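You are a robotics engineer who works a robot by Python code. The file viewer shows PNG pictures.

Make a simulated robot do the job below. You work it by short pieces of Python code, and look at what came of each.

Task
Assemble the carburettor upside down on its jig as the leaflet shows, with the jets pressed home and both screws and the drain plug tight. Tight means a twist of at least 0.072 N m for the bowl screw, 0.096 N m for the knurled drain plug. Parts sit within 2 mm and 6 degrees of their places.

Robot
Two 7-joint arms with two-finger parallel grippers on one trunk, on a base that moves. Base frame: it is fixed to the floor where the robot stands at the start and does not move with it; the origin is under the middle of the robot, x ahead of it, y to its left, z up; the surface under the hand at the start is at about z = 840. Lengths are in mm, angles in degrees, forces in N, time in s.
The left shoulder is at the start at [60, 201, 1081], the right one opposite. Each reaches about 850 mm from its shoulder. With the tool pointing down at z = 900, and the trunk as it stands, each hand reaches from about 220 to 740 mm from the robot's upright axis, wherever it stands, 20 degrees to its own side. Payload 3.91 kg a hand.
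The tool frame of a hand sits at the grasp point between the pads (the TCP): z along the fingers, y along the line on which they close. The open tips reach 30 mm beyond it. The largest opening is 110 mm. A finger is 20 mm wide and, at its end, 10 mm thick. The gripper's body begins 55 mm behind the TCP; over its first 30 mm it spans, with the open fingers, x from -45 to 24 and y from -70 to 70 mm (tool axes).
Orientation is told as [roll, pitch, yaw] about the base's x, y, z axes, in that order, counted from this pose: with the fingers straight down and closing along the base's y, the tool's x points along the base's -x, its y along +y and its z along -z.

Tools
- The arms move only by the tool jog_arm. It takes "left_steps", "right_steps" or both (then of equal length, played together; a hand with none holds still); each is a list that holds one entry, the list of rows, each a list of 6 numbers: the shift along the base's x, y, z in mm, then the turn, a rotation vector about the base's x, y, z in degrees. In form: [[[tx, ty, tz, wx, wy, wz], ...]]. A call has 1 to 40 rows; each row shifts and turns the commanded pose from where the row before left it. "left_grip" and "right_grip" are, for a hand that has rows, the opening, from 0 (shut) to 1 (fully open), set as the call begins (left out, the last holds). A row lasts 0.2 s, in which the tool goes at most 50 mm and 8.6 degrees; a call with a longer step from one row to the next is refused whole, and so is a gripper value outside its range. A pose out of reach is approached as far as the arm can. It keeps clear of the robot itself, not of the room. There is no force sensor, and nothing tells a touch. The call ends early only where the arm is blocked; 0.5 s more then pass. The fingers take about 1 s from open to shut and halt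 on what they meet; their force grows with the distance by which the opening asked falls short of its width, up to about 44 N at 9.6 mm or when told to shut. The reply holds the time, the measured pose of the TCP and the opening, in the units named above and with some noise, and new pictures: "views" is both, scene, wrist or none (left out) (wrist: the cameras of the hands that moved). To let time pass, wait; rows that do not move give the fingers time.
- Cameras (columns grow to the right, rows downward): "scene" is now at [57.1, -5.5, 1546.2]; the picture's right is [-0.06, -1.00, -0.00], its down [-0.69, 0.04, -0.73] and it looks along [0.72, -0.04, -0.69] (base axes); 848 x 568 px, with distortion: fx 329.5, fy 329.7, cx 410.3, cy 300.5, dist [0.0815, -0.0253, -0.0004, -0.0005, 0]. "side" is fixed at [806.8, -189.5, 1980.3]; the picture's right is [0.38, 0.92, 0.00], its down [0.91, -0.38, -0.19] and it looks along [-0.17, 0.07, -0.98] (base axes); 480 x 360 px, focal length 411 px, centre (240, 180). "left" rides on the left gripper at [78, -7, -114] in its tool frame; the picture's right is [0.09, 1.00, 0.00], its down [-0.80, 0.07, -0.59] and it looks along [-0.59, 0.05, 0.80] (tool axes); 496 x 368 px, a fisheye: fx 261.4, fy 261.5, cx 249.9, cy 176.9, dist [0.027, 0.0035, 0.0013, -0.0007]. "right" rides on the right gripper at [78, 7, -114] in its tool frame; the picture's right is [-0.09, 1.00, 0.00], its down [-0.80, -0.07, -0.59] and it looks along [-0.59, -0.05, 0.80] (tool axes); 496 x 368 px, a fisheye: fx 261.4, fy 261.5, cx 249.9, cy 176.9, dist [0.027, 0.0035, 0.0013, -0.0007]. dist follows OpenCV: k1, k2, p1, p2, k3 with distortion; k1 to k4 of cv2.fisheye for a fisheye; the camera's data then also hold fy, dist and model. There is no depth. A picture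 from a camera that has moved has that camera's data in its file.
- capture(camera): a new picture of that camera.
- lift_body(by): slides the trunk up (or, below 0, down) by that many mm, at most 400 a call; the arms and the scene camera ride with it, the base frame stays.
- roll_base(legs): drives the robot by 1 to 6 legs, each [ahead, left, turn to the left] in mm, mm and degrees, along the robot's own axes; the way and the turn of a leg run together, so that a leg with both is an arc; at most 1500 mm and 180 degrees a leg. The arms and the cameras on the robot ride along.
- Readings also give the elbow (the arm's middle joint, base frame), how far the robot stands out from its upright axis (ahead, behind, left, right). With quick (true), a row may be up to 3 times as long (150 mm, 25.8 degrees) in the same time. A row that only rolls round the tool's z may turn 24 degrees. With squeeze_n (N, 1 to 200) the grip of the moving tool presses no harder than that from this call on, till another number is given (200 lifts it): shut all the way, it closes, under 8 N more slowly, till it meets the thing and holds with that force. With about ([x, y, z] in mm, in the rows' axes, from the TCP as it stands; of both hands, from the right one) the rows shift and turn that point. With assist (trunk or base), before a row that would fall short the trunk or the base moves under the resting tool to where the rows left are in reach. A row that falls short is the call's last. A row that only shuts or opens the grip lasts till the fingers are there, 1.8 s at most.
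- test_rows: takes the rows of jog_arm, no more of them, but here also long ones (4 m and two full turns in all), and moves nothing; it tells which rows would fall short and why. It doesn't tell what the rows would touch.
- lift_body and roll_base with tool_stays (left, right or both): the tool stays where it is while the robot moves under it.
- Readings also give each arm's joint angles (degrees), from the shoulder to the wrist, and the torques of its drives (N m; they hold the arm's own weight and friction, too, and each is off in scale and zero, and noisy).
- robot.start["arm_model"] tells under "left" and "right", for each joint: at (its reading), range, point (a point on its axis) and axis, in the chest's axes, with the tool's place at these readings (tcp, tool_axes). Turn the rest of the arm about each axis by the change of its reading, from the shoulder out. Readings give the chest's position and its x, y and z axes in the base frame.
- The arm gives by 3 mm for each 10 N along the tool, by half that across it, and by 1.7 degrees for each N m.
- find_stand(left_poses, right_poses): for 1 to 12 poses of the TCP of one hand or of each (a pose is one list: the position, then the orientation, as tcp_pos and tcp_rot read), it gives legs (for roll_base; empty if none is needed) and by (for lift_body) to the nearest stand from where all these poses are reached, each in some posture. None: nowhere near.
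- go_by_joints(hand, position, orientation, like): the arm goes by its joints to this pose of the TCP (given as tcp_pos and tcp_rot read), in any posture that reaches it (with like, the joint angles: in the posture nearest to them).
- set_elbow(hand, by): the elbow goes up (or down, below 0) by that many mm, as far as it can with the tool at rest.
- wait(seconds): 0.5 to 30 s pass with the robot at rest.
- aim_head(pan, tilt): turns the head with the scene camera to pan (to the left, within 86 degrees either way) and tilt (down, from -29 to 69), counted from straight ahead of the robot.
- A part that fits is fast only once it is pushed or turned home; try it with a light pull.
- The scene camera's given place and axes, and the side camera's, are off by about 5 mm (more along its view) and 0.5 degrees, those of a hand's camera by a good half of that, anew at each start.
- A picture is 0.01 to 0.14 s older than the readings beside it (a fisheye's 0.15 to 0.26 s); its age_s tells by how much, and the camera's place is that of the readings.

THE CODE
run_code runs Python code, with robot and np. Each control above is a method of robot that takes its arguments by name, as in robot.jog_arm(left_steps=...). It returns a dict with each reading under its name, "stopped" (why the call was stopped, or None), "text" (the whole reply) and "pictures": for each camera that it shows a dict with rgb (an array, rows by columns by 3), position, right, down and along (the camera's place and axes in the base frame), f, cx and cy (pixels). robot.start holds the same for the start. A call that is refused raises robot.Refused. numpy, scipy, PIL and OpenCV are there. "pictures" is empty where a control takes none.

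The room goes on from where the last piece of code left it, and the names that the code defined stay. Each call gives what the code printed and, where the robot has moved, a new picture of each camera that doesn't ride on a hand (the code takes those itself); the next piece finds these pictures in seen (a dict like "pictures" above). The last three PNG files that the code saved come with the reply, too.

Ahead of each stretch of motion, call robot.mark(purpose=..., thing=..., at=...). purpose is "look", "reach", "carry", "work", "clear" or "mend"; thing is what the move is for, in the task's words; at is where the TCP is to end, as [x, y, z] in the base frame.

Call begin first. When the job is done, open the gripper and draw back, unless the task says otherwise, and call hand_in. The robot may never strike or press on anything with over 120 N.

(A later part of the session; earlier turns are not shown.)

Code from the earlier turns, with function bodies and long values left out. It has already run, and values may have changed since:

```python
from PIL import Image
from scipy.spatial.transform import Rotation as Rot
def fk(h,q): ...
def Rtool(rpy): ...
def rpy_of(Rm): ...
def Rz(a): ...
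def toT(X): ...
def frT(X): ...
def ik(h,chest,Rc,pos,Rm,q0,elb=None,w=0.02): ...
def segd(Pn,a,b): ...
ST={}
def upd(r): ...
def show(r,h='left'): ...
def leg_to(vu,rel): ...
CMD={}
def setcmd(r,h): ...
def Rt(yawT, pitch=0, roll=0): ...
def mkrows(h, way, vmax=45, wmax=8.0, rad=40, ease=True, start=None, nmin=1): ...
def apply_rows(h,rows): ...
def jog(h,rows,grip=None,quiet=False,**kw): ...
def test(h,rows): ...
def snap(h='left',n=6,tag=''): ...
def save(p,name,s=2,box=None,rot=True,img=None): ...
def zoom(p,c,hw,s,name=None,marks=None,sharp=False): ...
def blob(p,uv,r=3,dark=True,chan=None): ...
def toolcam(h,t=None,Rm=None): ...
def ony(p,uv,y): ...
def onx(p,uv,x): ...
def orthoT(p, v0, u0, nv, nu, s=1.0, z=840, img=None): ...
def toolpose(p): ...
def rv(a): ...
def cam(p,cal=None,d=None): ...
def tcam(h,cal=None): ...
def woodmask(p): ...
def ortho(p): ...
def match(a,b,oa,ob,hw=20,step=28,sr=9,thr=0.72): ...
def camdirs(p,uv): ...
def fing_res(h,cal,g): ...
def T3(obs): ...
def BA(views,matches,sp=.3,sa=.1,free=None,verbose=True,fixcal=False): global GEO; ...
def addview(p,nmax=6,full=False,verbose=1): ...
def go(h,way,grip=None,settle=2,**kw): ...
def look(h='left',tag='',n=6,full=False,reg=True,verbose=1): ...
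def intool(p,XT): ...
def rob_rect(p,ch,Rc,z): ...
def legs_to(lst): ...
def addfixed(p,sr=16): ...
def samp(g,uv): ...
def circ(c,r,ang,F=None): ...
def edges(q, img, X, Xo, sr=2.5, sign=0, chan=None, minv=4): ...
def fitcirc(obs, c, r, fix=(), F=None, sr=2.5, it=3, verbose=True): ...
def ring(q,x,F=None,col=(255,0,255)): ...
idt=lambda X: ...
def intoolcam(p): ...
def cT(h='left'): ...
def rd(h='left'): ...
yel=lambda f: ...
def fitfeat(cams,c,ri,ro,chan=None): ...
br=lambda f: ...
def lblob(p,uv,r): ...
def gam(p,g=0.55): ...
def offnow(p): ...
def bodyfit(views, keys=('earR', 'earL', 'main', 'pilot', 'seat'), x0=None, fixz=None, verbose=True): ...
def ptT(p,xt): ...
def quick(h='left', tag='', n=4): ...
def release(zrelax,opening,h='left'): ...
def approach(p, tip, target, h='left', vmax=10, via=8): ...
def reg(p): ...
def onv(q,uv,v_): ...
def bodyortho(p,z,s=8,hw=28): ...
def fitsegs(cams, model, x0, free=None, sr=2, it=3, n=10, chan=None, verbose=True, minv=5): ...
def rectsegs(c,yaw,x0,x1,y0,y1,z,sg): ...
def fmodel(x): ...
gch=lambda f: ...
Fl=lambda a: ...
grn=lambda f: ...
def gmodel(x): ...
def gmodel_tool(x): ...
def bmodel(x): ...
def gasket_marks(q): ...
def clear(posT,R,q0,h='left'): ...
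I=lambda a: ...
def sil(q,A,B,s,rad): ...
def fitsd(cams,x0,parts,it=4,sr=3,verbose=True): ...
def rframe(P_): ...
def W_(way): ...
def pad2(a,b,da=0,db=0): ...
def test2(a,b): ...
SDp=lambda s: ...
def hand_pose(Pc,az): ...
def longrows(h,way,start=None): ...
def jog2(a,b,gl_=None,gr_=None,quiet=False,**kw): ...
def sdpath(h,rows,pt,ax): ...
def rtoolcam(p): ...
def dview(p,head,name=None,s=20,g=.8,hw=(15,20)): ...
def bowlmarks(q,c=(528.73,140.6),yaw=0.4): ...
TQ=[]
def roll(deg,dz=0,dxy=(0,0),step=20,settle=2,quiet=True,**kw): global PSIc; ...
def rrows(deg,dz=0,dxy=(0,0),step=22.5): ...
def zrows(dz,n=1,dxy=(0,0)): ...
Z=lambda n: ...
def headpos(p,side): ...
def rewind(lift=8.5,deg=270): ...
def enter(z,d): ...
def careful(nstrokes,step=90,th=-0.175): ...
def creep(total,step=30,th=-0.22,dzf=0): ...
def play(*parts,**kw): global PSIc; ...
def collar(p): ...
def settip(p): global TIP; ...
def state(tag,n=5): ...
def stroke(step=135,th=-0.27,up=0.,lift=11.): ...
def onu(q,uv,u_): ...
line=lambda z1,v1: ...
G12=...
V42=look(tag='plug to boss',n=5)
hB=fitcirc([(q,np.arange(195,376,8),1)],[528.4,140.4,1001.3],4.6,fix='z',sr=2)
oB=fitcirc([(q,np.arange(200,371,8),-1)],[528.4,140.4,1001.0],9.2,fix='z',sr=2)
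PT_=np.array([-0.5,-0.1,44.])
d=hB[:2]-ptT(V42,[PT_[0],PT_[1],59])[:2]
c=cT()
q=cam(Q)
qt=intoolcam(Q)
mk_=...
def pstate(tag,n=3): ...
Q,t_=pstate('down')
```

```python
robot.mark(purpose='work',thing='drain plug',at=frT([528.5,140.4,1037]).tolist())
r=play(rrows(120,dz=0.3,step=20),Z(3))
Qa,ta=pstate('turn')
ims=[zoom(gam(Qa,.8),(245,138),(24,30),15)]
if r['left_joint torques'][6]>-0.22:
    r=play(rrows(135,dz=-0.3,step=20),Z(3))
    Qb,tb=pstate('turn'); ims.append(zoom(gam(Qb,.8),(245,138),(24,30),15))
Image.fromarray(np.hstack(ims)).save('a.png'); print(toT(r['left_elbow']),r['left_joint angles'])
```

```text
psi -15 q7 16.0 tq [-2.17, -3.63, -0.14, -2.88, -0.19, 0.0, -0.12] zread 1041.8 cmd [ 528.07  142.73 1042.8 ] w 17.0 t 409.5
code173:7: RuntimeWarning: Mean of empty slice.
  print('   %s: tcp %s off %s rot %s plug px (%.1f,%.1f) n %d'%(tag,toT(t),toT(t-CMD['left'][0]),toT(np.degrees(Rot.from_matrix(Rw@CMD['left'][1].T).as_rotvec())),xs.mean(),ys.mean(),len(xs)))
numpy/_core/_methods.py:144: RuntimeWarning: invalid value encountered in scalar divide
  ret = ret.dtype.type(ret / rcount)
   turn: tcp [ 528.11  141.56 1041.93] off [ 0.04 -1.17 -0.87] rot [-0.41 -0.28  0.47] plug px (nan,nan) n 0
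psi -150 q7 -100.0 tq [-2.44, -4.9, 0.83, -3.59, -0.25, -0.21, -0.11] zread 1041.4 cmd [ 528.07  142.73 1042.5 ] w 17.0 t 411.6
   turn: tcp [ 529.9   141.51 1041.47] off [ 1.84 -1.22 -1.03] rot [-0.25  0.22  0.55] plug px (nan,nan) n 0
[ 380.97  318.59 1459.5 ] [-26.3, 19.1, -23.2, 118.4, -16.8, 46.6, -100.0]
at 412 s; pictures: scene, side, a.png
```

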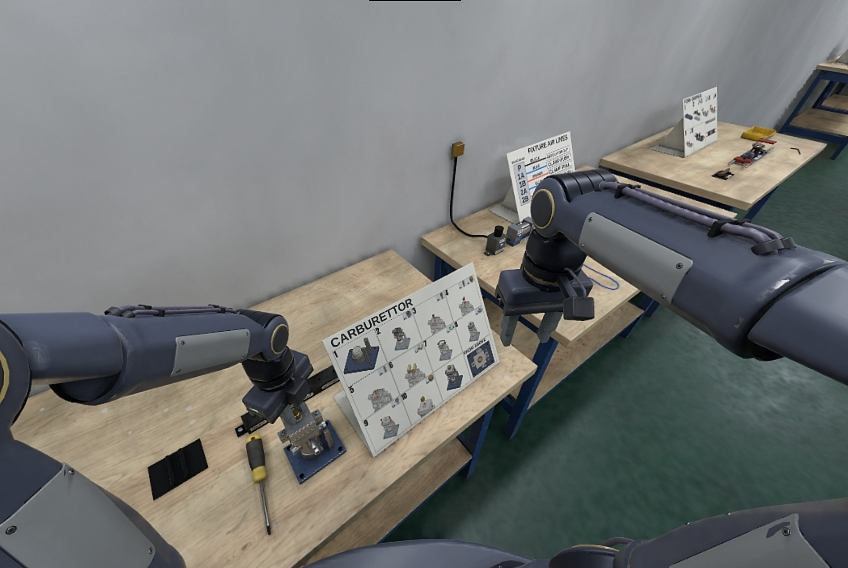

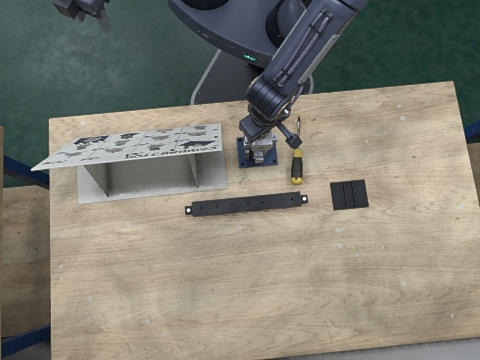

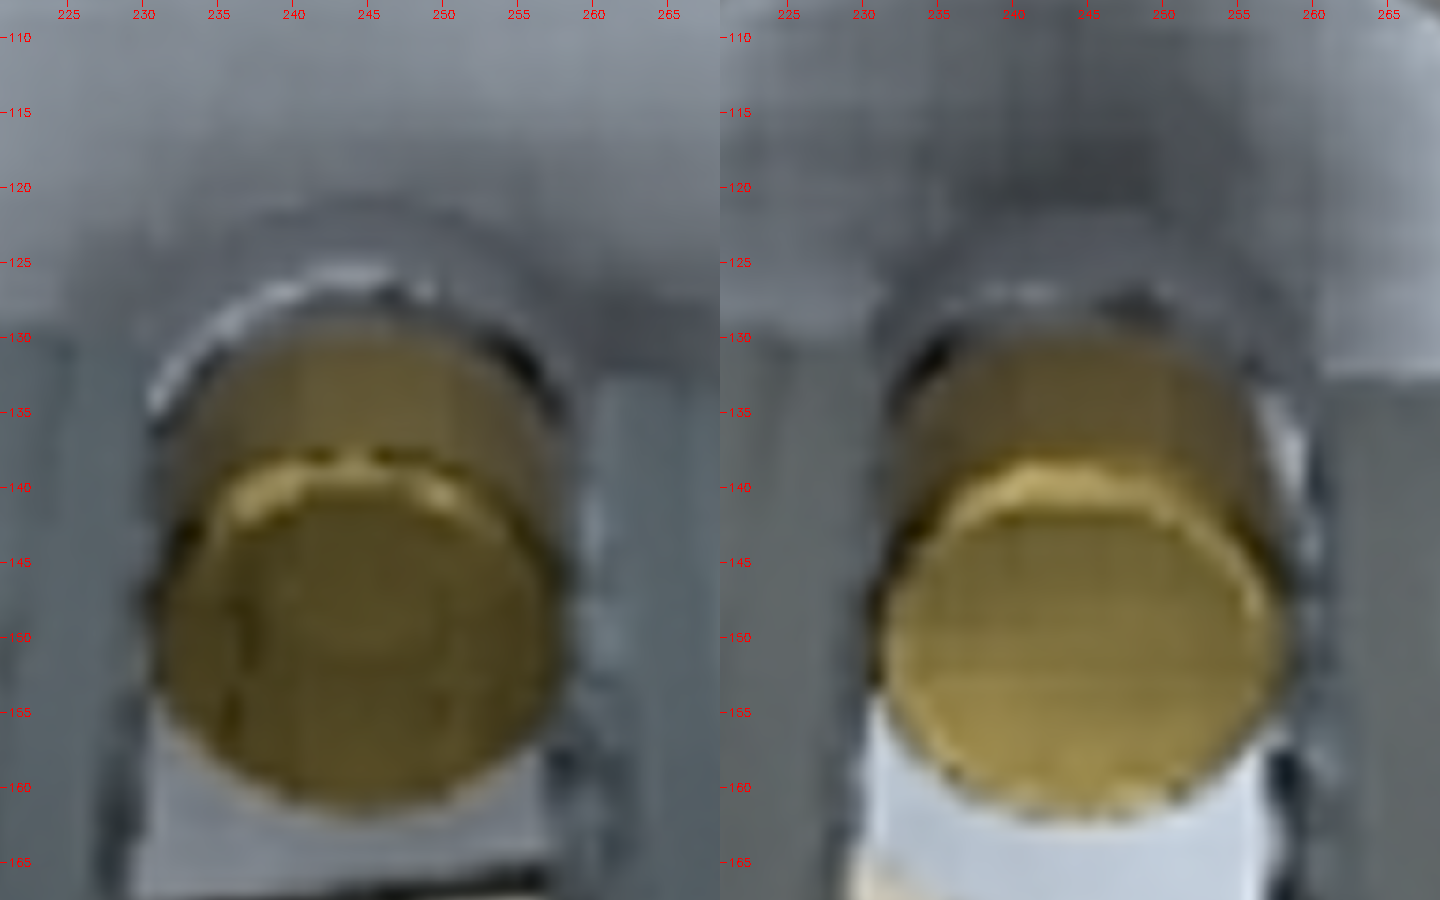

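```python
def plugc(p,ztop):
    qt=intoolcam(p); qt['world']=False
    ch_=lambda im:(((im[...,0]+im[...,1])/2-im[...,2])/np.maximum(im.mean(2),25)*100)[...,None].repeat(3,2)
    return fitcirc([(qt,np.arange(95,266,10),-1,ch_)],[-.5,0,ztop+1.0],8.7,fix='zr',F=I,sr=4,verbose=False)
print(plugc(Qb,24.2),plugc(G12,24.2),plugc(Qa,24.2))
r=play(rrows(57,dz=1.7,step=19),Z(1))
r=jog('left',Z(1),grip=27,quiet=True)
r=play(rrows(-300,dz=0.2,step=23.2),Z(3))
Q,t_=pstate('open',n=4); pc=plugc(Q,24.2); print(pc,toT(r['left_elbow']))
zoom(gam(Q,.8),(245,138),(34,34),13,'a.png',marks=[ring(intoolcam(Q),pc,F=I)])
```

```text
[-0.32 -0.12 25.2   8.7 ] [-1.28 -0.13 25.2   8.7 ] [ 0.22 -0.05 25.2   8.7 ]
psi -207 q7 -152.1 tq [-2.9, -7.33, 1.76, -4.05, -0.03, -0.07, -0.14] zread 1040.9 cmd [ 528.07  142.73 1044.2 ] w 17.0 t 412.6
psi 93 q7 96.0 tq [-3.56, -6.79, -1.96, -4.2, -0.04, -0.1, -0.14] zread 1040.8 cmd [ 528.07  142.73 1044.4 ] w 26.7 t 416.7
   open: tcp [ 529.44  140.03 1040.94] off [ 1.37 -2.71 -3.46] rot [0.18 0.17 0.63] plug px (246.3,149.2) n 370
[-0.81  0.69 25.2   8.7 ] [ 280.98  155.9  1437.8 ]
at 417 s; pictures: scene, side, a.png
```

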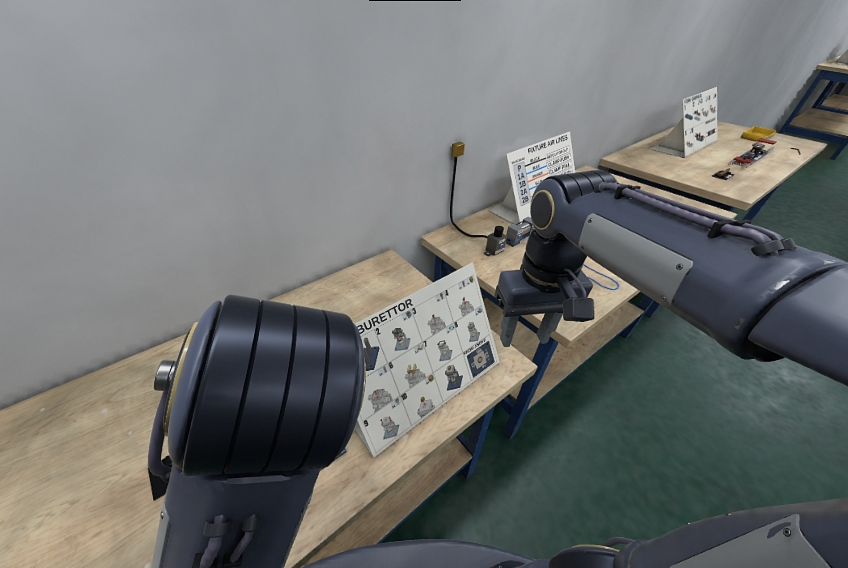

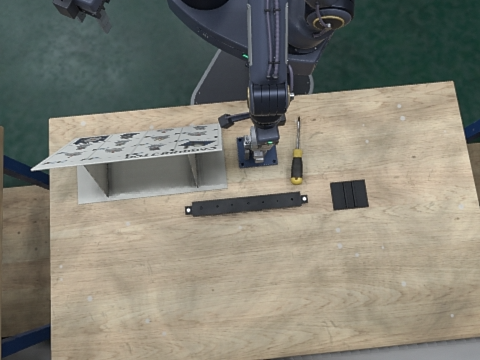

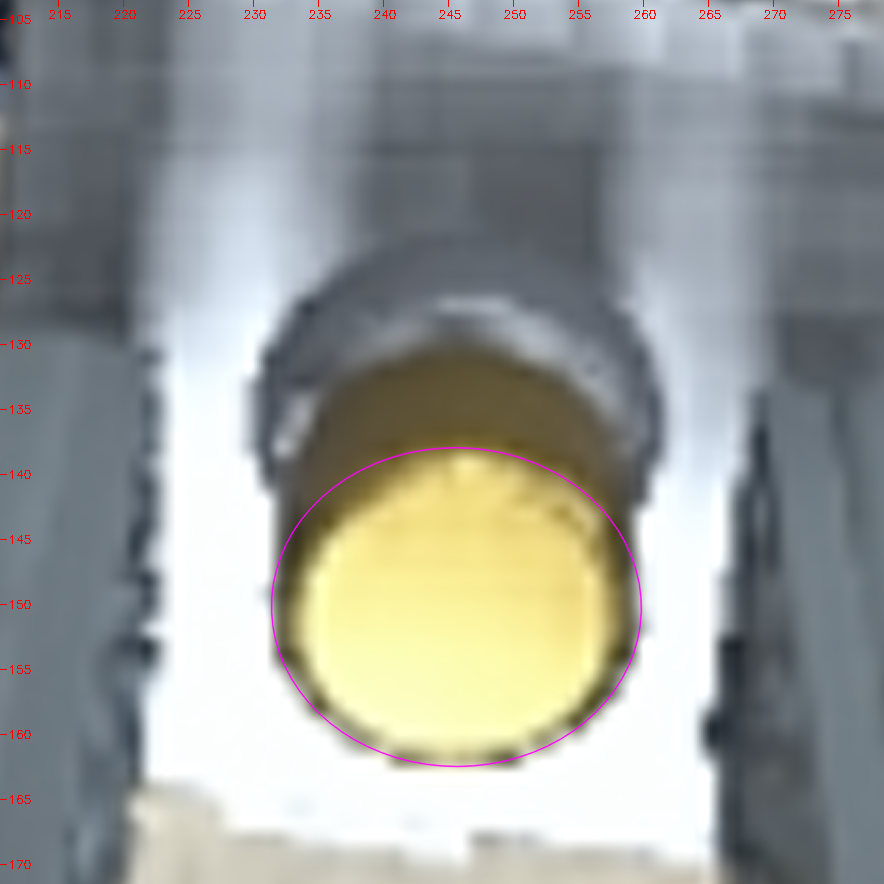

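```python
def pcorr(pc):
    d=toT(CMD['left'][1]@np.array([pc[0]+0.7,pc[1]+0.1,0]))[:2]; return np.clip(d*.8,-1.5,1.5)
def pstroke(pc,parts=1,th=-0.3,pitch=1.25):
    play(zrows(0,1,pcorr(pc)),Z(2),grip=0)
    for j in range(parts):
        r=play(rrows(300/parts,dz=-pitch*300/parts/360,step=21.5),Z(1))
        if r['left_joint torques'][6]<th or r['stopped']: return True
    return False
def prewind():
    jog('left',Z(1),grip=27,quiet=True)
    play(rrows(-300,step=23.2),Z(2))
    Q=snap('left',2); pc=plugc(Q,24.2); print('   plug in tool',pc[:2]); return Q,pc
ims=[]
for k in range(2):
    hit=pstroke(pc)
    if hit: break
    Q,pc=prewind(); ims.append(zoom(gam(Q,.8),(245,142),(26,26),13,marks=[ring(intoolcam(Q),pc,F=I)]))
Q,t_=pstate('now')
Image.fromarray(np.hstack(ims+[zoom(gam(Q,.8),(245,142),(26,26),13)])).save('a.png')
```

```text
psi 93 q7 96.2 tq [-4.03, -6.4, -1.73, -3.6, 0.19, 0.01, -0.08] zread 1040.6 cmd [ 527.43  142.79 1044.4 ] w 16.6 t 418.3
psi -207 q7 -152.1 tq [-3.69, -6.2, 1.62, -3.9, -0.12, 0.1, -0.05] zread 1040.9 cmd [ 527.43  142.79 1043.36] w 16.6 t 421.6
psi 93 q7 96.0 tq [-3.39, -5.88, -2.4, -4.55, 0.13, 0.08, -0.06] zread 1039.8 cmd [ 527.43  142.79 1043.36] w 26.6 t 425.8
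   plug in tool [-0.9  -0.09]
psi 93 q7 96.2 tq [-3.9, -6.66, -2.19, -4.49, 0.11, 0.05, -0.09] zread 1039.6 cmd [ 527.41  142.95 1043.36] w 16.6 t 427.4
psi -207 q7 -151.5 tq [-3.62, -6.42, 1.7, -4.03, -0.21, 0.11, -0.17] zread 1038.8 cmd [ 527.41  142.95 1042.32] w 16.6 t 430.7
psi 93 q7 96.8 tq [-3.86, -6.15, -1.96, -4.47, 0.1, 0.07, -0.07] zread 1036.8 cmd [ 527.41  142.95 1042.32] w 26.5 t 434.7
   plug in tool [-1.05 -0.38]
   now: tcp [ 528.15  140.47 1038.18] off [ 0.74 -2.48 -4.14] rot [ 0.06  0.19 -0.02] plug px (244.4,149.6) n 384
at 435 s; pictures: scene, side
```

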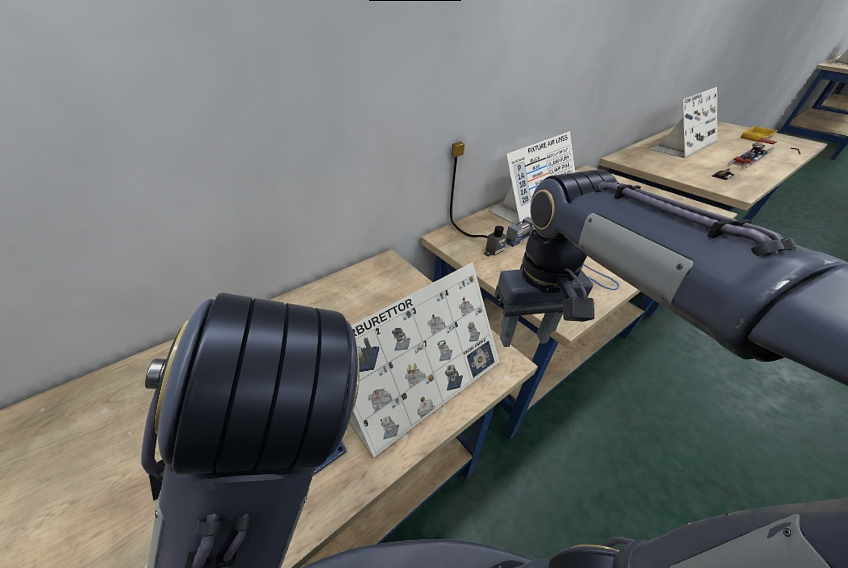

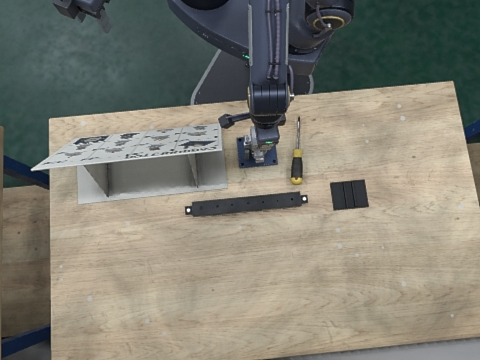

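```python
q=cam(Q); qt=intoolcam(Q)
mk_=[ring(q,oB,col=(0,255,0)),ring(qt,[-1,-.3,35.2,8.8],F=I)]
Image.fromarray(np.hstack([zoom(gam(Q,.8),(245,140),(26,26),14),zoom(gam(Q,.8),(245,140),(26,26),14,marks=mk_)])).save('b.png')
print(intool(Q,oB[:3]))
```

```text
[-0.12 -0.37 37.18]
at 435 s; pictures: b.png
```

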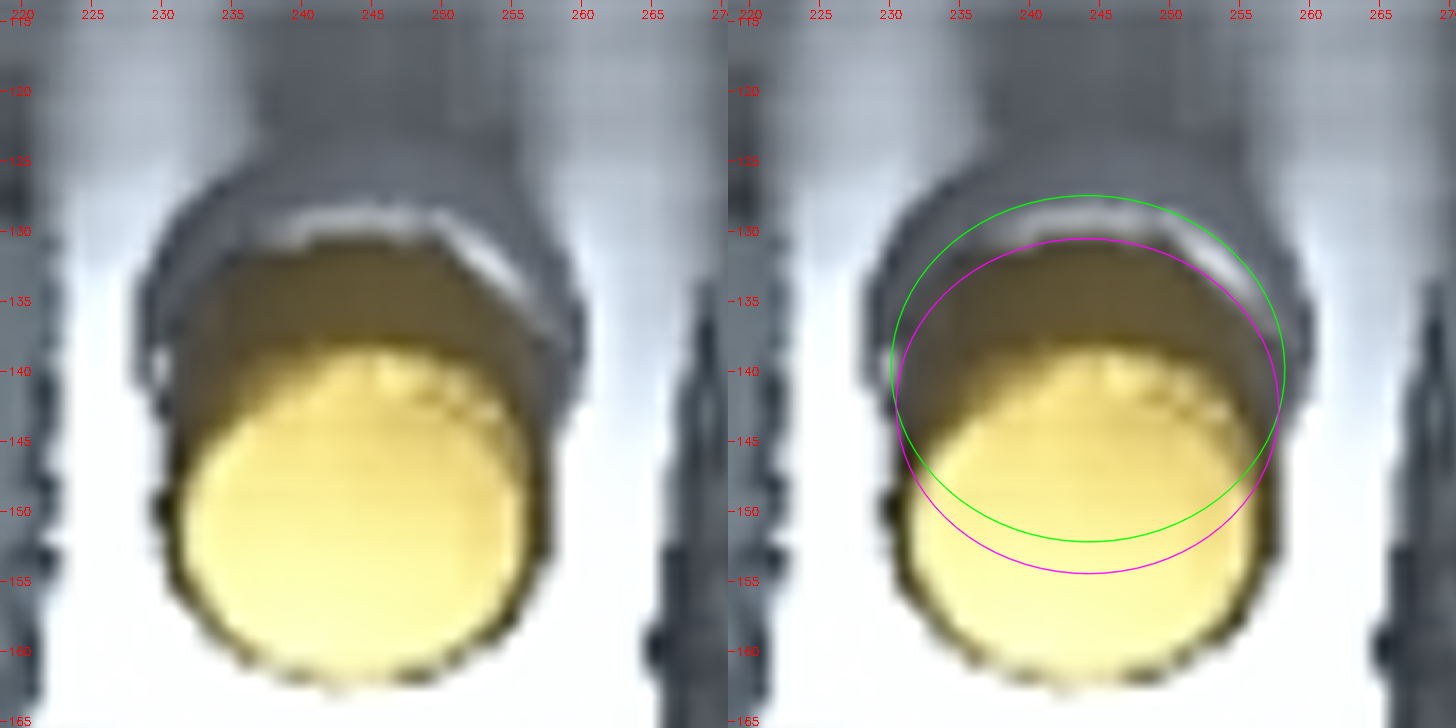

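```python
hit=pstroke(pc,parts=3,th=-0.31)
Q,t_=pstate('now')
zoom(gam(Q,.8),(245,140),(26,26),14,'b.png')
```

```text
psi 93 q7 96.4 tq [-3.56, -6.12, -1.55, -4.01, 0.17, 0.15, -0.08] zread 1037.3 cmd [ 527.62  143.24 1042.32] w 16.8 t 436.0
psi -7 q7 23.6 tq [-3.07, -4.46, 0.26, -3.13, 0.03, 0.52, -0.11] zread 1036.9 cmd [ 527.62  143.24 1041.97] w 16.8 t 437.7
psi -107 q7 -60.1 tq [-4.53, -4.86, 2.38, -3.65, 0.2, 0.14, -0.26] zread 1037.4 cmd [ 527.62  143.24 1041.62] w 16.8 t 439.0
psi -207 q7 -151.2 tq [-3.13, -7.85, 1.84, -3.88, -0.35, 0.31, -0.2] zread 1036.4 cmd [ 527.62  143.24 1041.28] w 16.7 t 440.5
   now: tcp [ 529.33  141.86 1035.29] off [ 1.71 -1.38 -5.98] rot [-0.01 -0.01  0.38] plug px (nan,nan) n 0
at 440 s; pictures: scene, side, b.png
```

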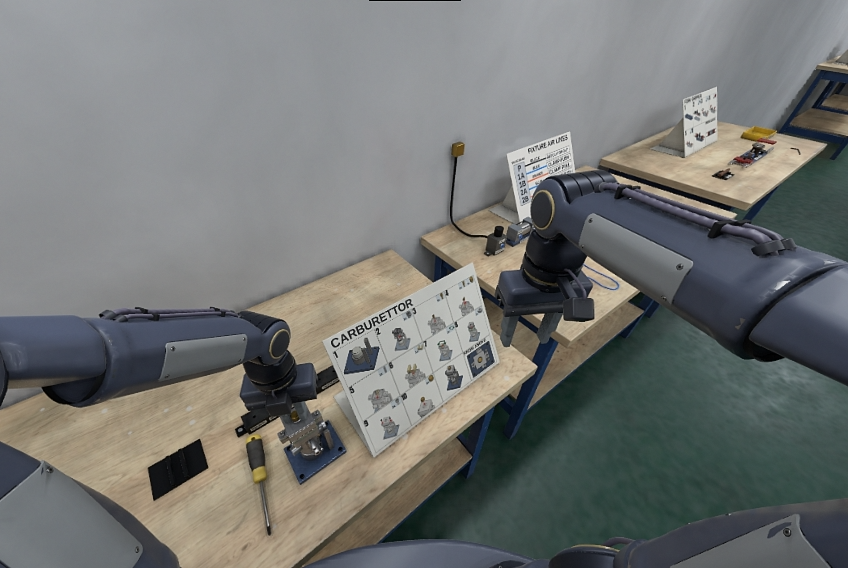

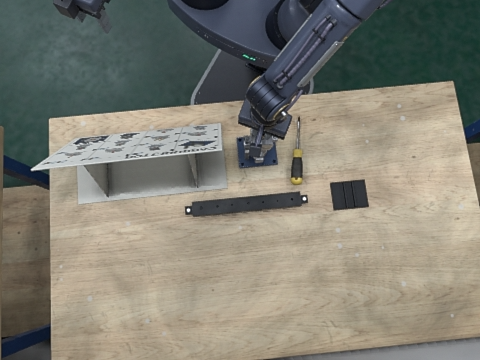

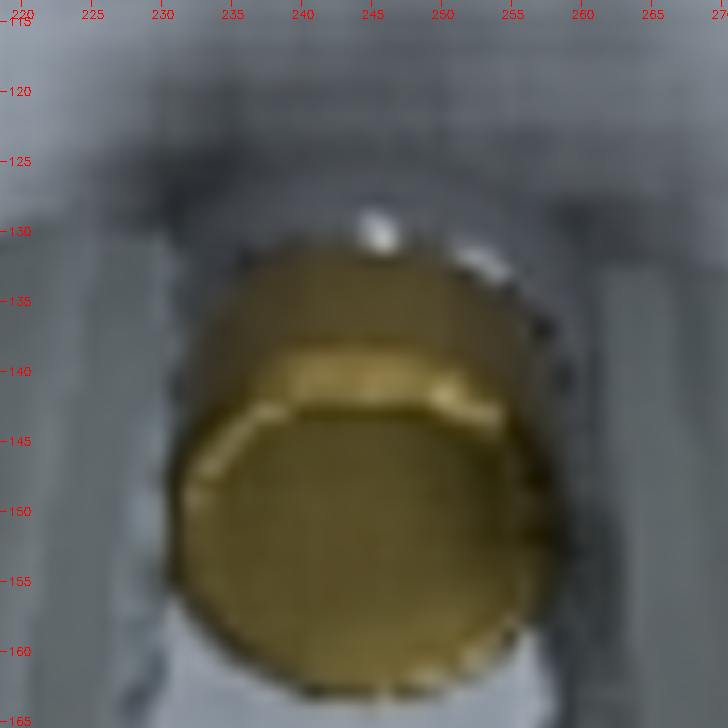

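```python
jog('left',Z(1),grip=27,quiet=True)
play(rrows(-200,dz=0.8,step=23),Z(2))
Q,t_=pstate('open'); pc=plugc(Q,24.2); print(pc)
ims=[zoom(gam(Q,.8),(245,140),(26,26),14)]
play(zrows(0,1,pcorr(pc)),Z(2),grip=0,squeeze_n=30)
for j in range(4):
    r=play(rrows(50,dz=-.1,step=17),Z(1))
    if r['left_joint torques'][6]<-0.33 or r['stopped']: break
Q,t_=pstate('now'); ims.append(zoom(gam(Q,.8),(245,140),(26,26),14))
Image.fromarray(np.hstack(ims)).save('a.png')
```

```text
psi -7 q7 24.5 tq [-3.14, -5.65, 0.4, -4.44, -0.05, -0.03, -0.15] zread 1037.5 cmd [ 527.62  143.24 1042.08] w 26.5 t 443.5
   open: tcp [ 529.37  141.45 1037.75] off [ 1.76 -1.79 -4.32] rot [ 0.25 -0.03 -1.21] plug px (nan,nan) n 0
[-0.83 -0.84 25.2   8.7 ]
psi -7 q7 24.5 tq [-3.65, -5.05, 0.04, -4.71, 0.01, 0.1, -0.1] zread 1037.0 cmd [ 527.65  142.64 1042.08] w 16.6 t 444.7
psi -57 q7 -15.4 tq [-4.34, -5.88, 0.91, -4.39, -0.06, 0.09, -0.14] zread 1037.2 cmd [ 527.65  142.64 1041.98] w 16.6 t 445.7
psi -107 q7 -58.8 tq [-4.25, -6.61, 2.16, -4.28, 0.15, -0.01, -0.3] zread 1037.4 cmd [ 527.65  142.64 1041.88] w 16.8 t 446.7
psi -157 q7 -104.0 tq [-3.21, -6.36, 1.85, -2.86, -0.04, 0.58, -0.3] zread 1037.3 cmd [ 527.65  142.64 1041.78] w 16.2 t 447.8
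psi -207 q7 -151.1 tq [-3.11, -7.73, 2.3, -4.25, -0.18, 0.15, -0.19] zread 1037.2 cmd [ 527.65  142.64 1041.68] w 16.3 t 448.8
   now: tcp [ 528.22  140.16 1035.7 ] off [ 0.57 -2.47 -5.97] rot [0.11 0.27 0.25] plug px (nan,nan) n 0
at 449 s; pictures: scene, side, a.png
```

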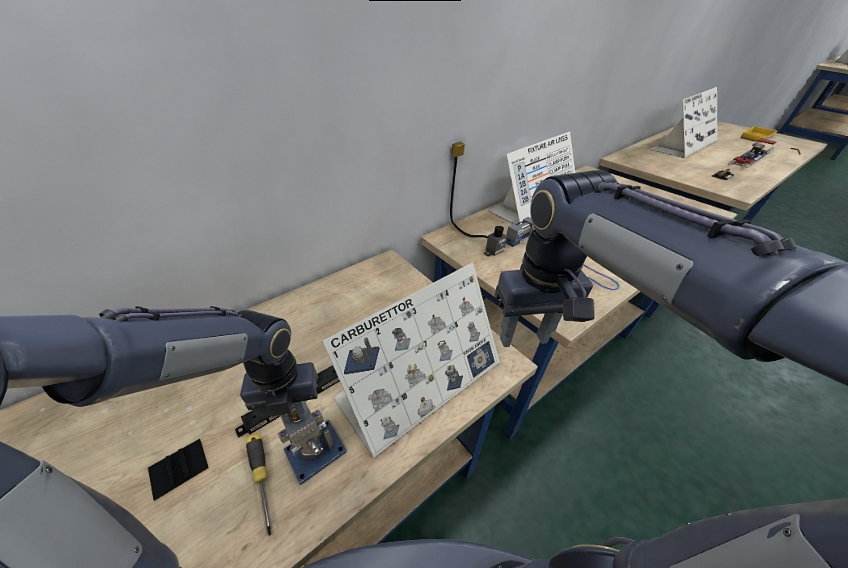

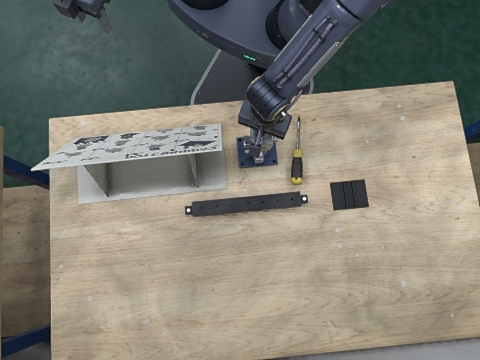

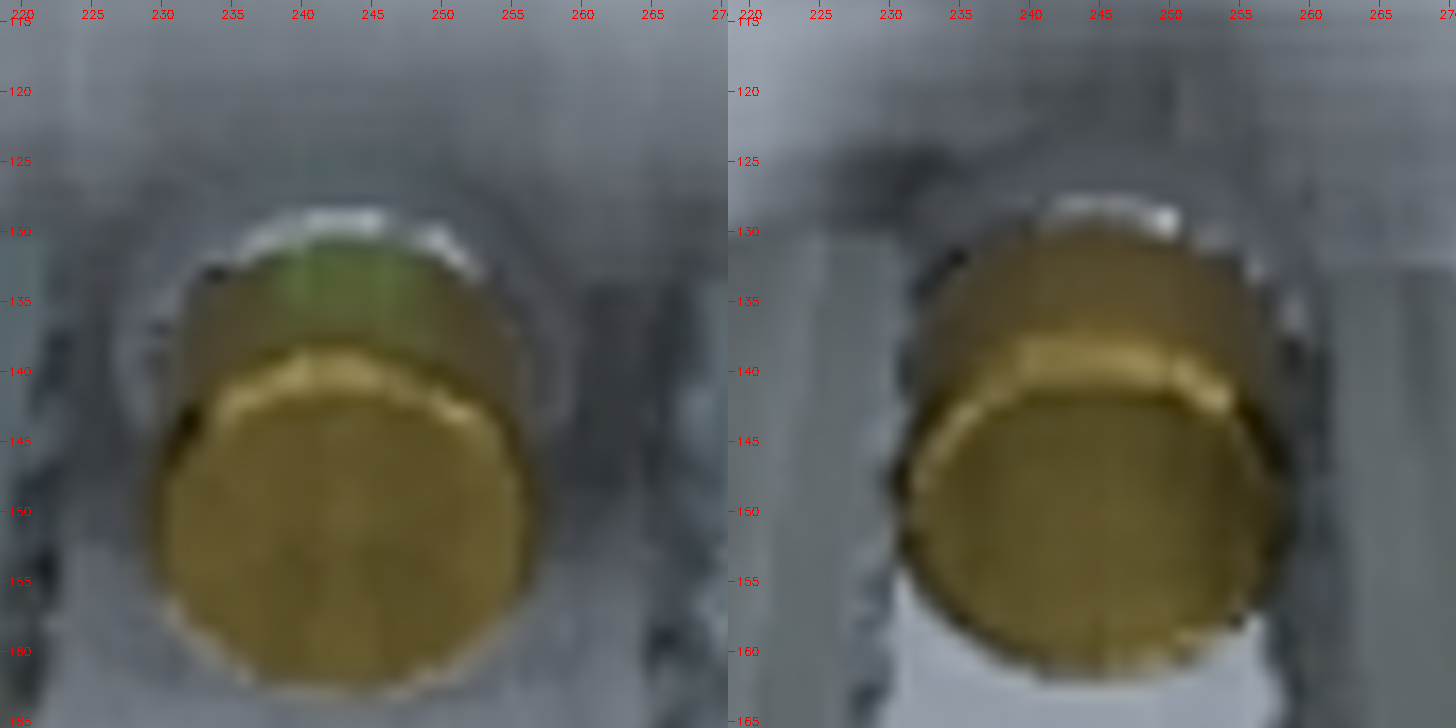

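```python
jog('left',Z(1),grip=27,quiet=True)
play(rrows(-140,dz=0.3,step=23.4),Z(3))
Q,t_=pstate('open'); pc=plugc(Q,24.2); print(pc); Qp0=Q
ims=[zoom(gam(Q,.8),(245,140),(26,26),14)]
play(zrows(0,1,pcorr(pc)),Z(2),grip=0)
for j in range(4):
    r=play(rrows(35,dz=-.1,step=12),Z(1))
    if r['left_joint torques'][6]<-0.36 or r['stopped']: break
Q,t_=pstate('now'); ims.append(zoom(gam(Q,.8),(245,140),(26,26),14))
Image.fromarray(np.hstack(ims)).save('b.png')
```

```text
psi -67 q7 -24.4 tq [-3.03, -5.54, 1.37, -4.55, -0.03, 0.07, -0.12] zread 1038.4 cmd [ 527.65  142.64 1041.98] w 27.5 t 451.2
   open: tcp [ 529.07  143.12 1038.44] off [ 1.41  0.48 -3.53] rot [-0.18  0.21  0.58] plug px (240.9,151.3) n 292
[-1.94 -0.52 25.2   8.7 ]
psi -67 q7 -24.5 tq [-3.09, -5.37, 1.22, -4.39, 0.09, -0.05, -0.13] zread 1037.0 cmd [ 527.73  141.59 1041.98] w 21.3 t 452.3
psi -102 q7 -54.7 tq [-3.74, -6.94, 1.72, -4.49, -0.16, -0.09, -0.28] zread 1037.2 cmd [ 527.73  141.59 1041.88] w 16.9 t 453.3
psi -137 q7 -85.6 tq [-3.6, -7.16, 2.06, -4.4, -0.13, -0.05, -0.27] zread 1037.9 cmd [ 527.73  141.59 1041.78] w 16.9 t 454.3
psi -172 q7 -118.1 tq [-3.34, -7.72, 2.37, -4.79, -0.02, 0.09, -0.25] zread 1038.1 cmd [ 527.73  141.59 1041.68] w 16.9 t 455.3
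psi -207 q7 -150.3 tq [-3.16, -8.26, 2.47, -4.81, 0.0, 0.18, -0.21] zread 1038.3 cmd [ 527.73  141.59 1041.58] w 16.2 t 456.4
   now: tcp [ 529.13  139.98 1038.42] off [ 1.4  -1.62 -3.15] rot [ 0.34 -0.04  1.47] plug px (nan,nan) n 0
at 456 s; pictures: scene, side, b.png
```

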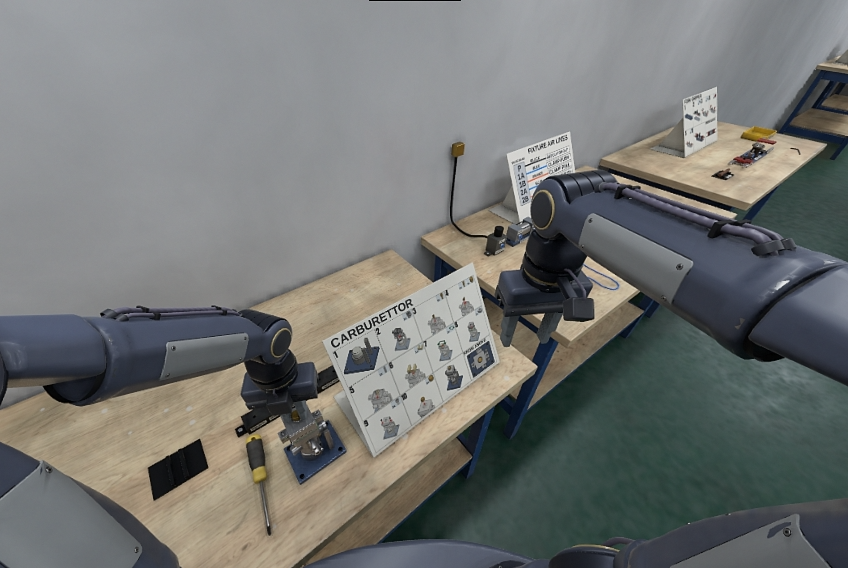

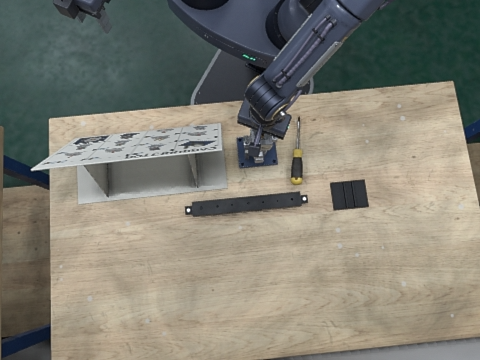

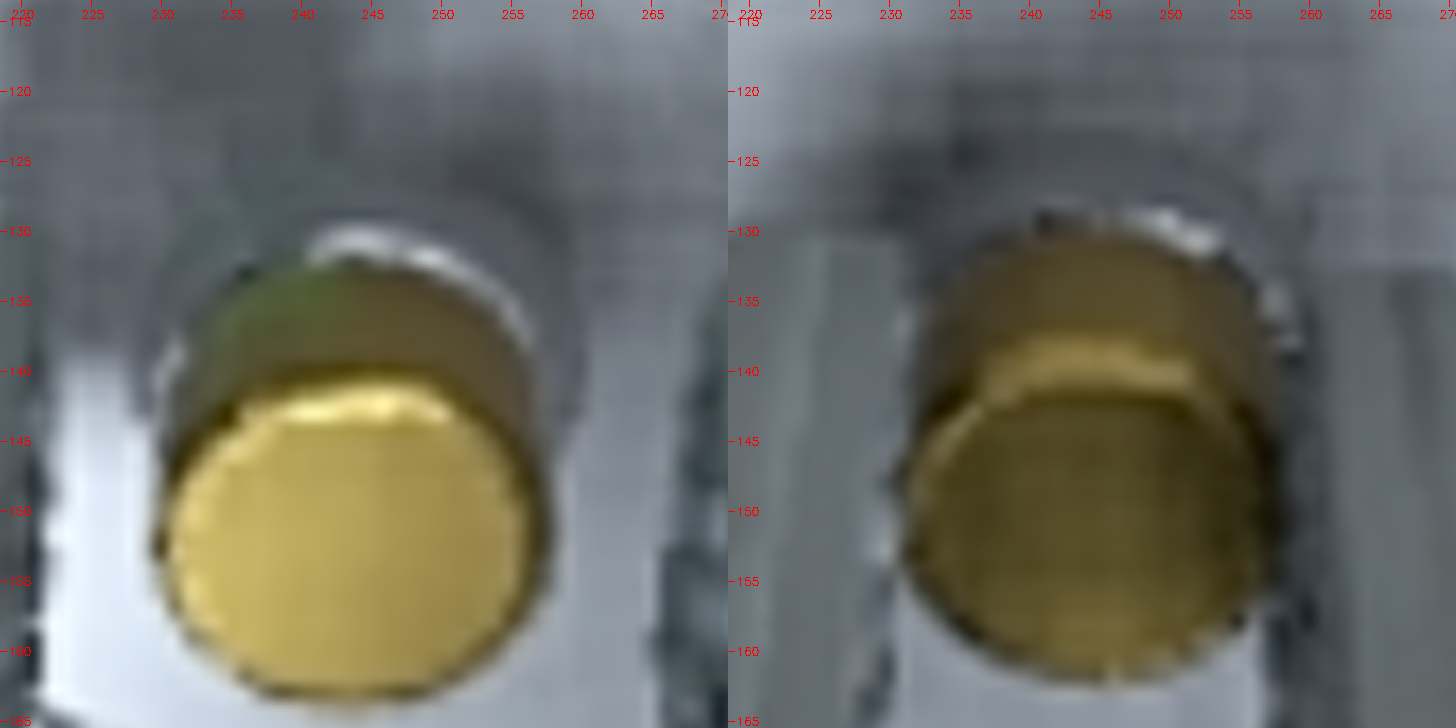

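```python
am=robot.start['arm_model']['left']
print([ (j['range']) for j in am['joints']] if 'joints' in am else am)
print(ST['left_joint angles'],ST['left_joint torques'],ST['left_gripper_width'])
for x in TQ[-40:]: print(np.round(x,2))
Q,t=pstate('now',n=6)
zoom(Q,(248,150),(60,50),8,'z1.png')
save(Q,'z2.png',2)
```

```text
{'at': [-23.32, 14.35, -4.07, 94.96, -18.28, 78.16, 24.27], 'range': [[-129.0, 129.0], [-84.0, 118.0], [-147.0, 147.0], [2.0, 152.0], [-164.0, 164.0], [-115.0, 115.0], [-172.0, 172.0]], 'point': [[58.7, 146.4, -150.9], [58.5, 201.6, 0.3], [81.4, 225.9, 96.0], [135.0, 282.8, 319.3], [224.1, 242.6, 299.0], [413.5, 157.3, 255.9], [413.6, 157.3, 185.9]], 'axis': [[-0.0013, 0.3431, 0.9393], [0.3963, 0.8626, -0.3145], [-0.2263, -0.2402, -0.944], [0.3321, 0.892, -0.3066], [-0.8927, 0.4022, 0.2033], [0.4109, 0.9117, 0.0006], [-0.002, 0.0002, 1.0]], 'slides': [False, False, False, False, False, False, False], 'tcp': [413.9, 157.2, 50.9], 'tool_axes': [[-1.0, -0.0001, -0.002], [-0.0001, 1.0, -0.0002], [0.002, -0.0002, -1.0]]}
[-13.5, 18.7, -7.9, 118.6, -24.0, 47.9, -150.3] [-3.16, -8.26, 2.47, -4.81, 0.0, 0.18, -0.21] 16.2
[  50.    107.4    -0.14 1164.6  1168.8 ]
[ -85.    -24.8    -0.13 1157.6  1158.3 ]
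[-220.   -156.9    -0.14 1157.3  1158.  ]
[  50.    107.4    -0.15 1163.9  1169.  ]
[ -85.   -24.3   -0.1 1155.9 1157.9]
[-220.   -156.2    -0.13 1156.8  1157.6 ]
[  50.    107.8    -0.13 1165.4  1171.1 ]
[ -40.    19.8   -0.2 1157.3 1158.4]
[-130.    -68.2    -0.22 1157.1  1158.2 ]
[-220.   -155.7    -0.43 1156.1  1158.  ]
[-217.   -153.3    -0.02 1156.   1159.  ]
[-217.   -154.1    -0.09 1175.6  1181.  ]
[ 105.    103.5    -0.09 1041.2  1046.  ]
[ 105.   103.5   -0.1 1041.2 1042.5]
[ -15.     16.     -0.12 1041.8  1042.8 ]
[-150.   -100.     -0.11 1041.4  1042.5 ]
[-207.   -152.1    -0.14 1040.9  1044.2 ]
[  93.     96.     -0.14 1040.8  1044.4 ]
[  93.     96.2    -0.08 1040.6  1044.4 ]
[-207.   -152.1    -0.05 1040.9  1043.36]
[  93.     96.     -0.06 1039.8  1043.36]
[  93.     96.2    -0.09 1039.6  1043.36]
[-207.   -151.5    -0.17 1038.8  1042.32]
[  93.     96.8    -0.07 1036.8  1042.32]
[  93.     96.4    -0.08 1037.3  1042.32]
[  -7.     23.6    -0.11 1036.9  1041.97]
[-107.    -60.1    -0.26 1037.4  1041.62]
[-207.   -151.2    -0.2  1036.4  1041.28]
[  -7.     24.5    -0.15 1037.5  1042.08]
[  -7.     24.5    -0.1  1037.   1042.08]
[ -57.    -15.4    -0.14 1037.2  1041.98]
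[-107.    -58.8    -0.3  1037.4  1041.88]
[-157.   -104.     -0.3  1037.3  1041.78]
[-207.   -151.1    -0.19 1037.2  1041.68]
[ -67.    -24.4    -0.12 1038.4  1041.98]
[ -67.    -24.5    -0.13 1037.   1041.98]
[-102.    -54.7    -0.28 1037.2  1041.88]
[-137.    -85.6    -0.27 1037.9  1041.78]
[-172.   -118.1    -0.25 1038.1  1041.68]
[-207.   -150.3    -0.21 1038.3  1041.58]
   now: tcp [ 529.11  139.98 1038.44] off [ 1.38 -1.61 -3.14] rot [ 0.34 -0.04  1.47] plug px (nan,nan) n 0
at 456 s; pictures: z1.png, z2.png
```

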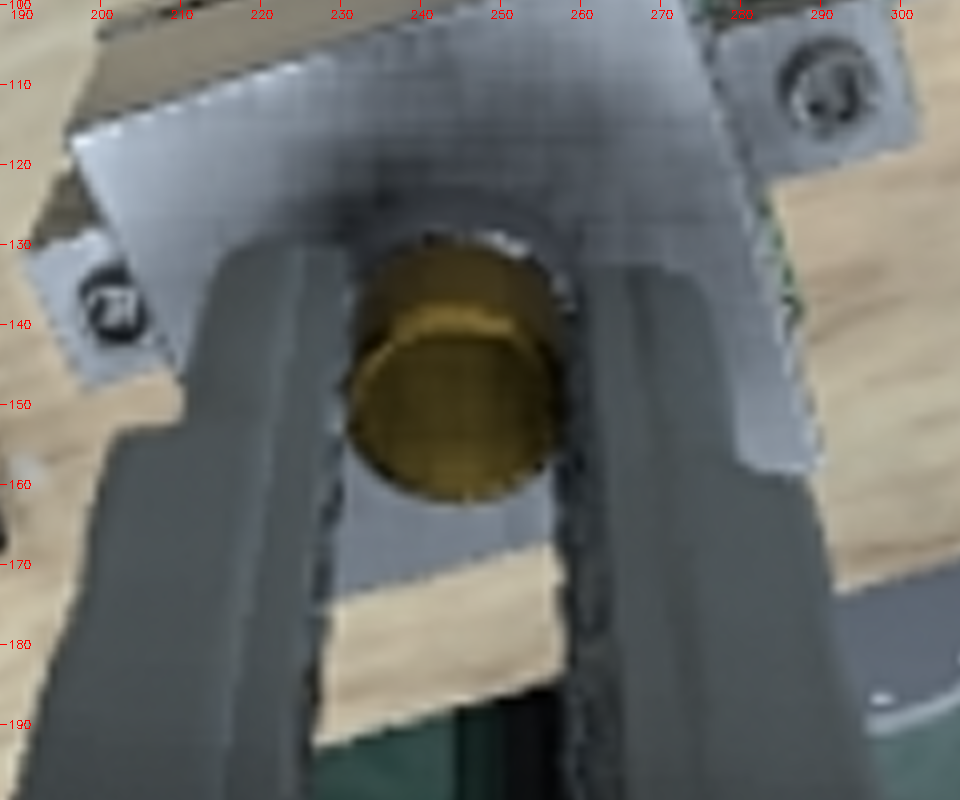

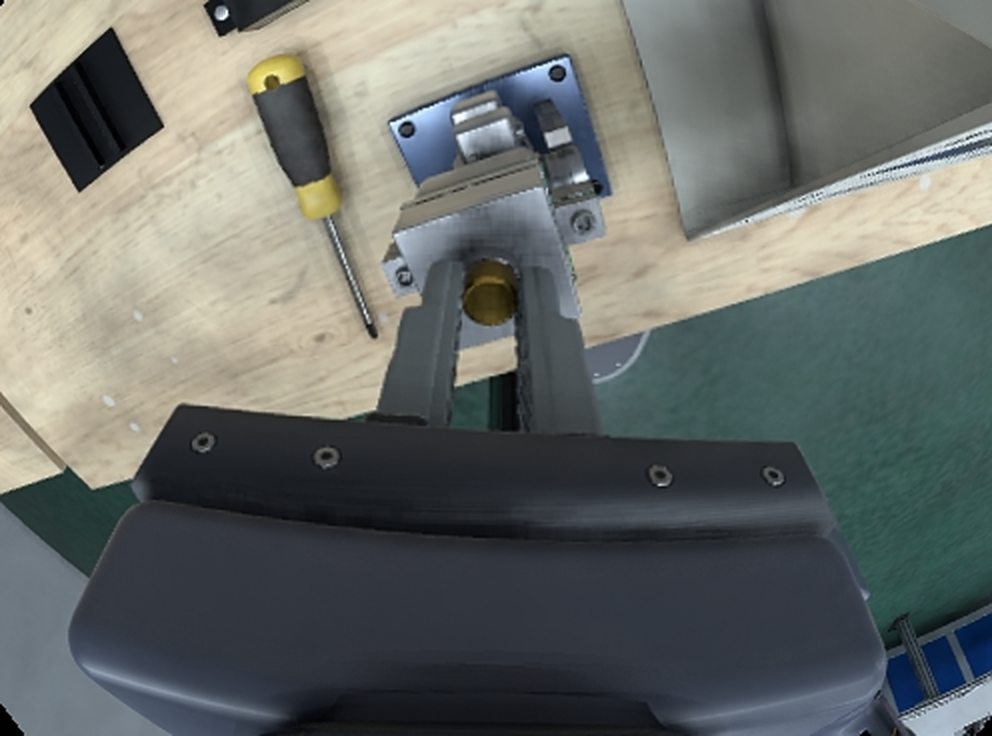

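```python
robot.mark(purpose='work',thing='drain plug',at=CMD['left'][0].tolist())
r=play(Z(2),rrows(16,step=8),grip=0,squeeze_n=200)
tq=[]
for i in range(6):
    rr=robot.capture(camera='left')
    tq.append(rr.get('left_joint torques',[np.nan]*7)[6])
print(tq)
Q,t=pstate('nip',n=4)
zoom(Q,(248,150),(60,50),8,'z1.png')
```

```text
psi -223 q7 -164.8 tq [-3.31, -7.49, 2.65, -4.87, -0.37, 0.18, -0.37] zread 1038.4 cmd [ 527.73  141.59 1041.58] w 16.1 t 457.6
[nan, nan, nan, nan, nan, nan]
   nip: tcp [ 527.44  146.29 1038.03] off [-0.29  4.69 -3.54] rot [0.4  0.26 0.95] plug px (nan,nan) n 0
at 458 s; pictures: scene, side, z1.png
```

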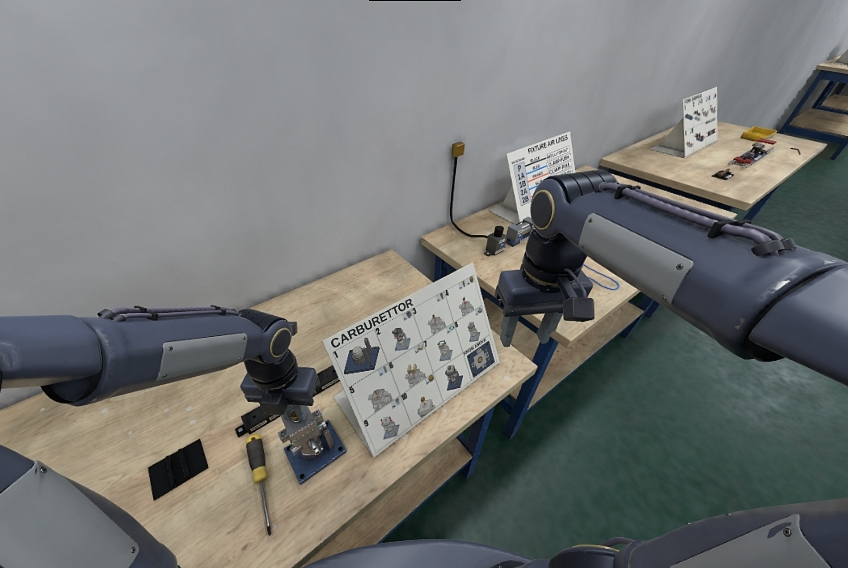

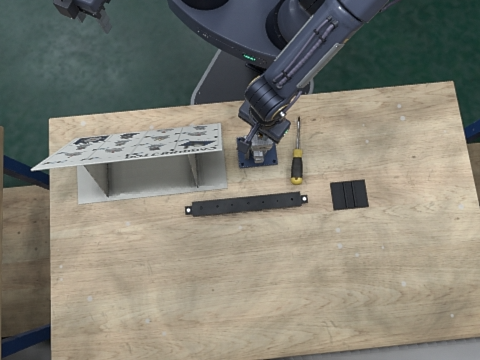

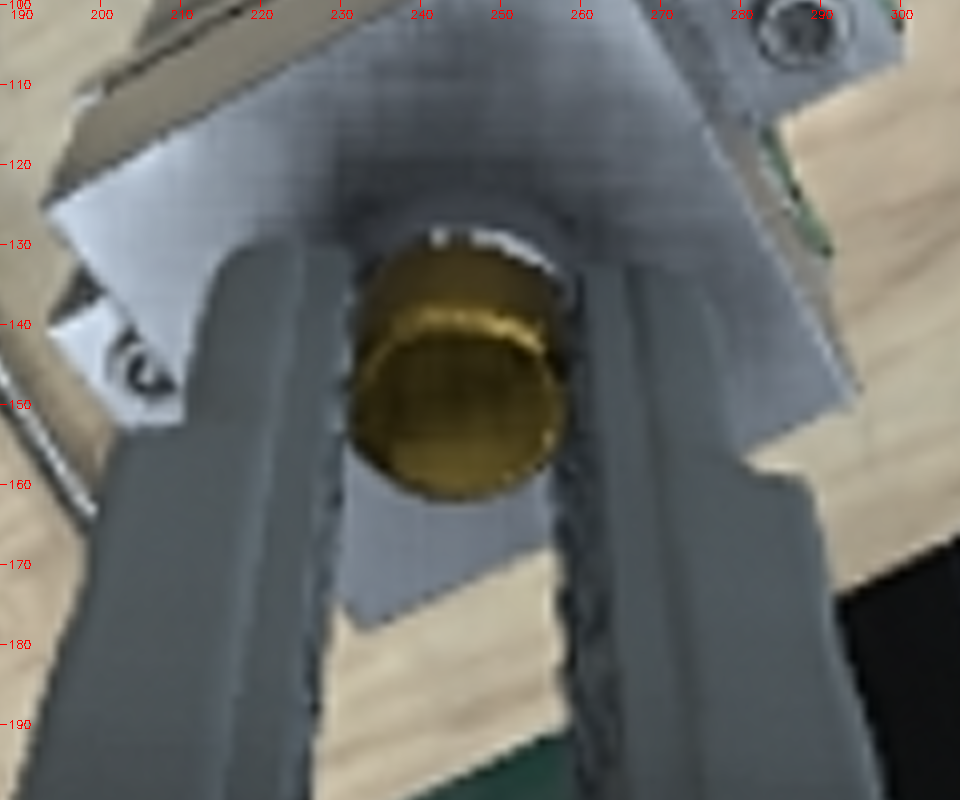

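```python
print(toT(ST['left_tcp_pos']),ST['left_tcp_rot'])
robot.mark(purpose='clear',thing='drain plug',at=frT(cT()+np.array([0,0,45.])).tolist())
r=jog('left',Z(1),grip=44)
r=jog('left',np.vstack([zrows(8),zrows(14),zrows(14),zrows(9),Z(1)]))
Q=quick(n=8)
QF=Q
save(Q,'z2.png',2)
zoom(Q,(248,105),(70,55),7,'z1.png')
```

```text
[ 528.77  140.47 1038.4 ] [0.0, -0.4, 121.0]
left t 458.4 T [ 528.38  140.04 1038.1 ] meas-cmd [ 0.65 -1.55 -3.48] [0.21 0.08 0.4 ] w 44.4 q [-10.7, 18.6, -4.5, 118.5, -25.2, 48.2, -165.3] elb [ 405.  338. 1453.]
left t 459.6 T [ 529.01  141.39 1082.3 ] meas-cmd [ 1.28 -0.21 -4.28] [0.21 0.08 0.4 ] w 44.4 q [-11.8, 13.4, -2.7, 115.2, -23.0, 57.1, -166.6] elb [ 384.  358. 1460.]
  tool T [ 529.56  139.52 1079.83] off [ 1.83 -2.07 -6.74] rot off [0.16 0.06 0.35] n 186 torq [-3.21, -6.28, 2.5, -5.27, 0.08, 0.03, -0.13]
at 460 s; pictures: scene, side, z2.png, z1.png
```

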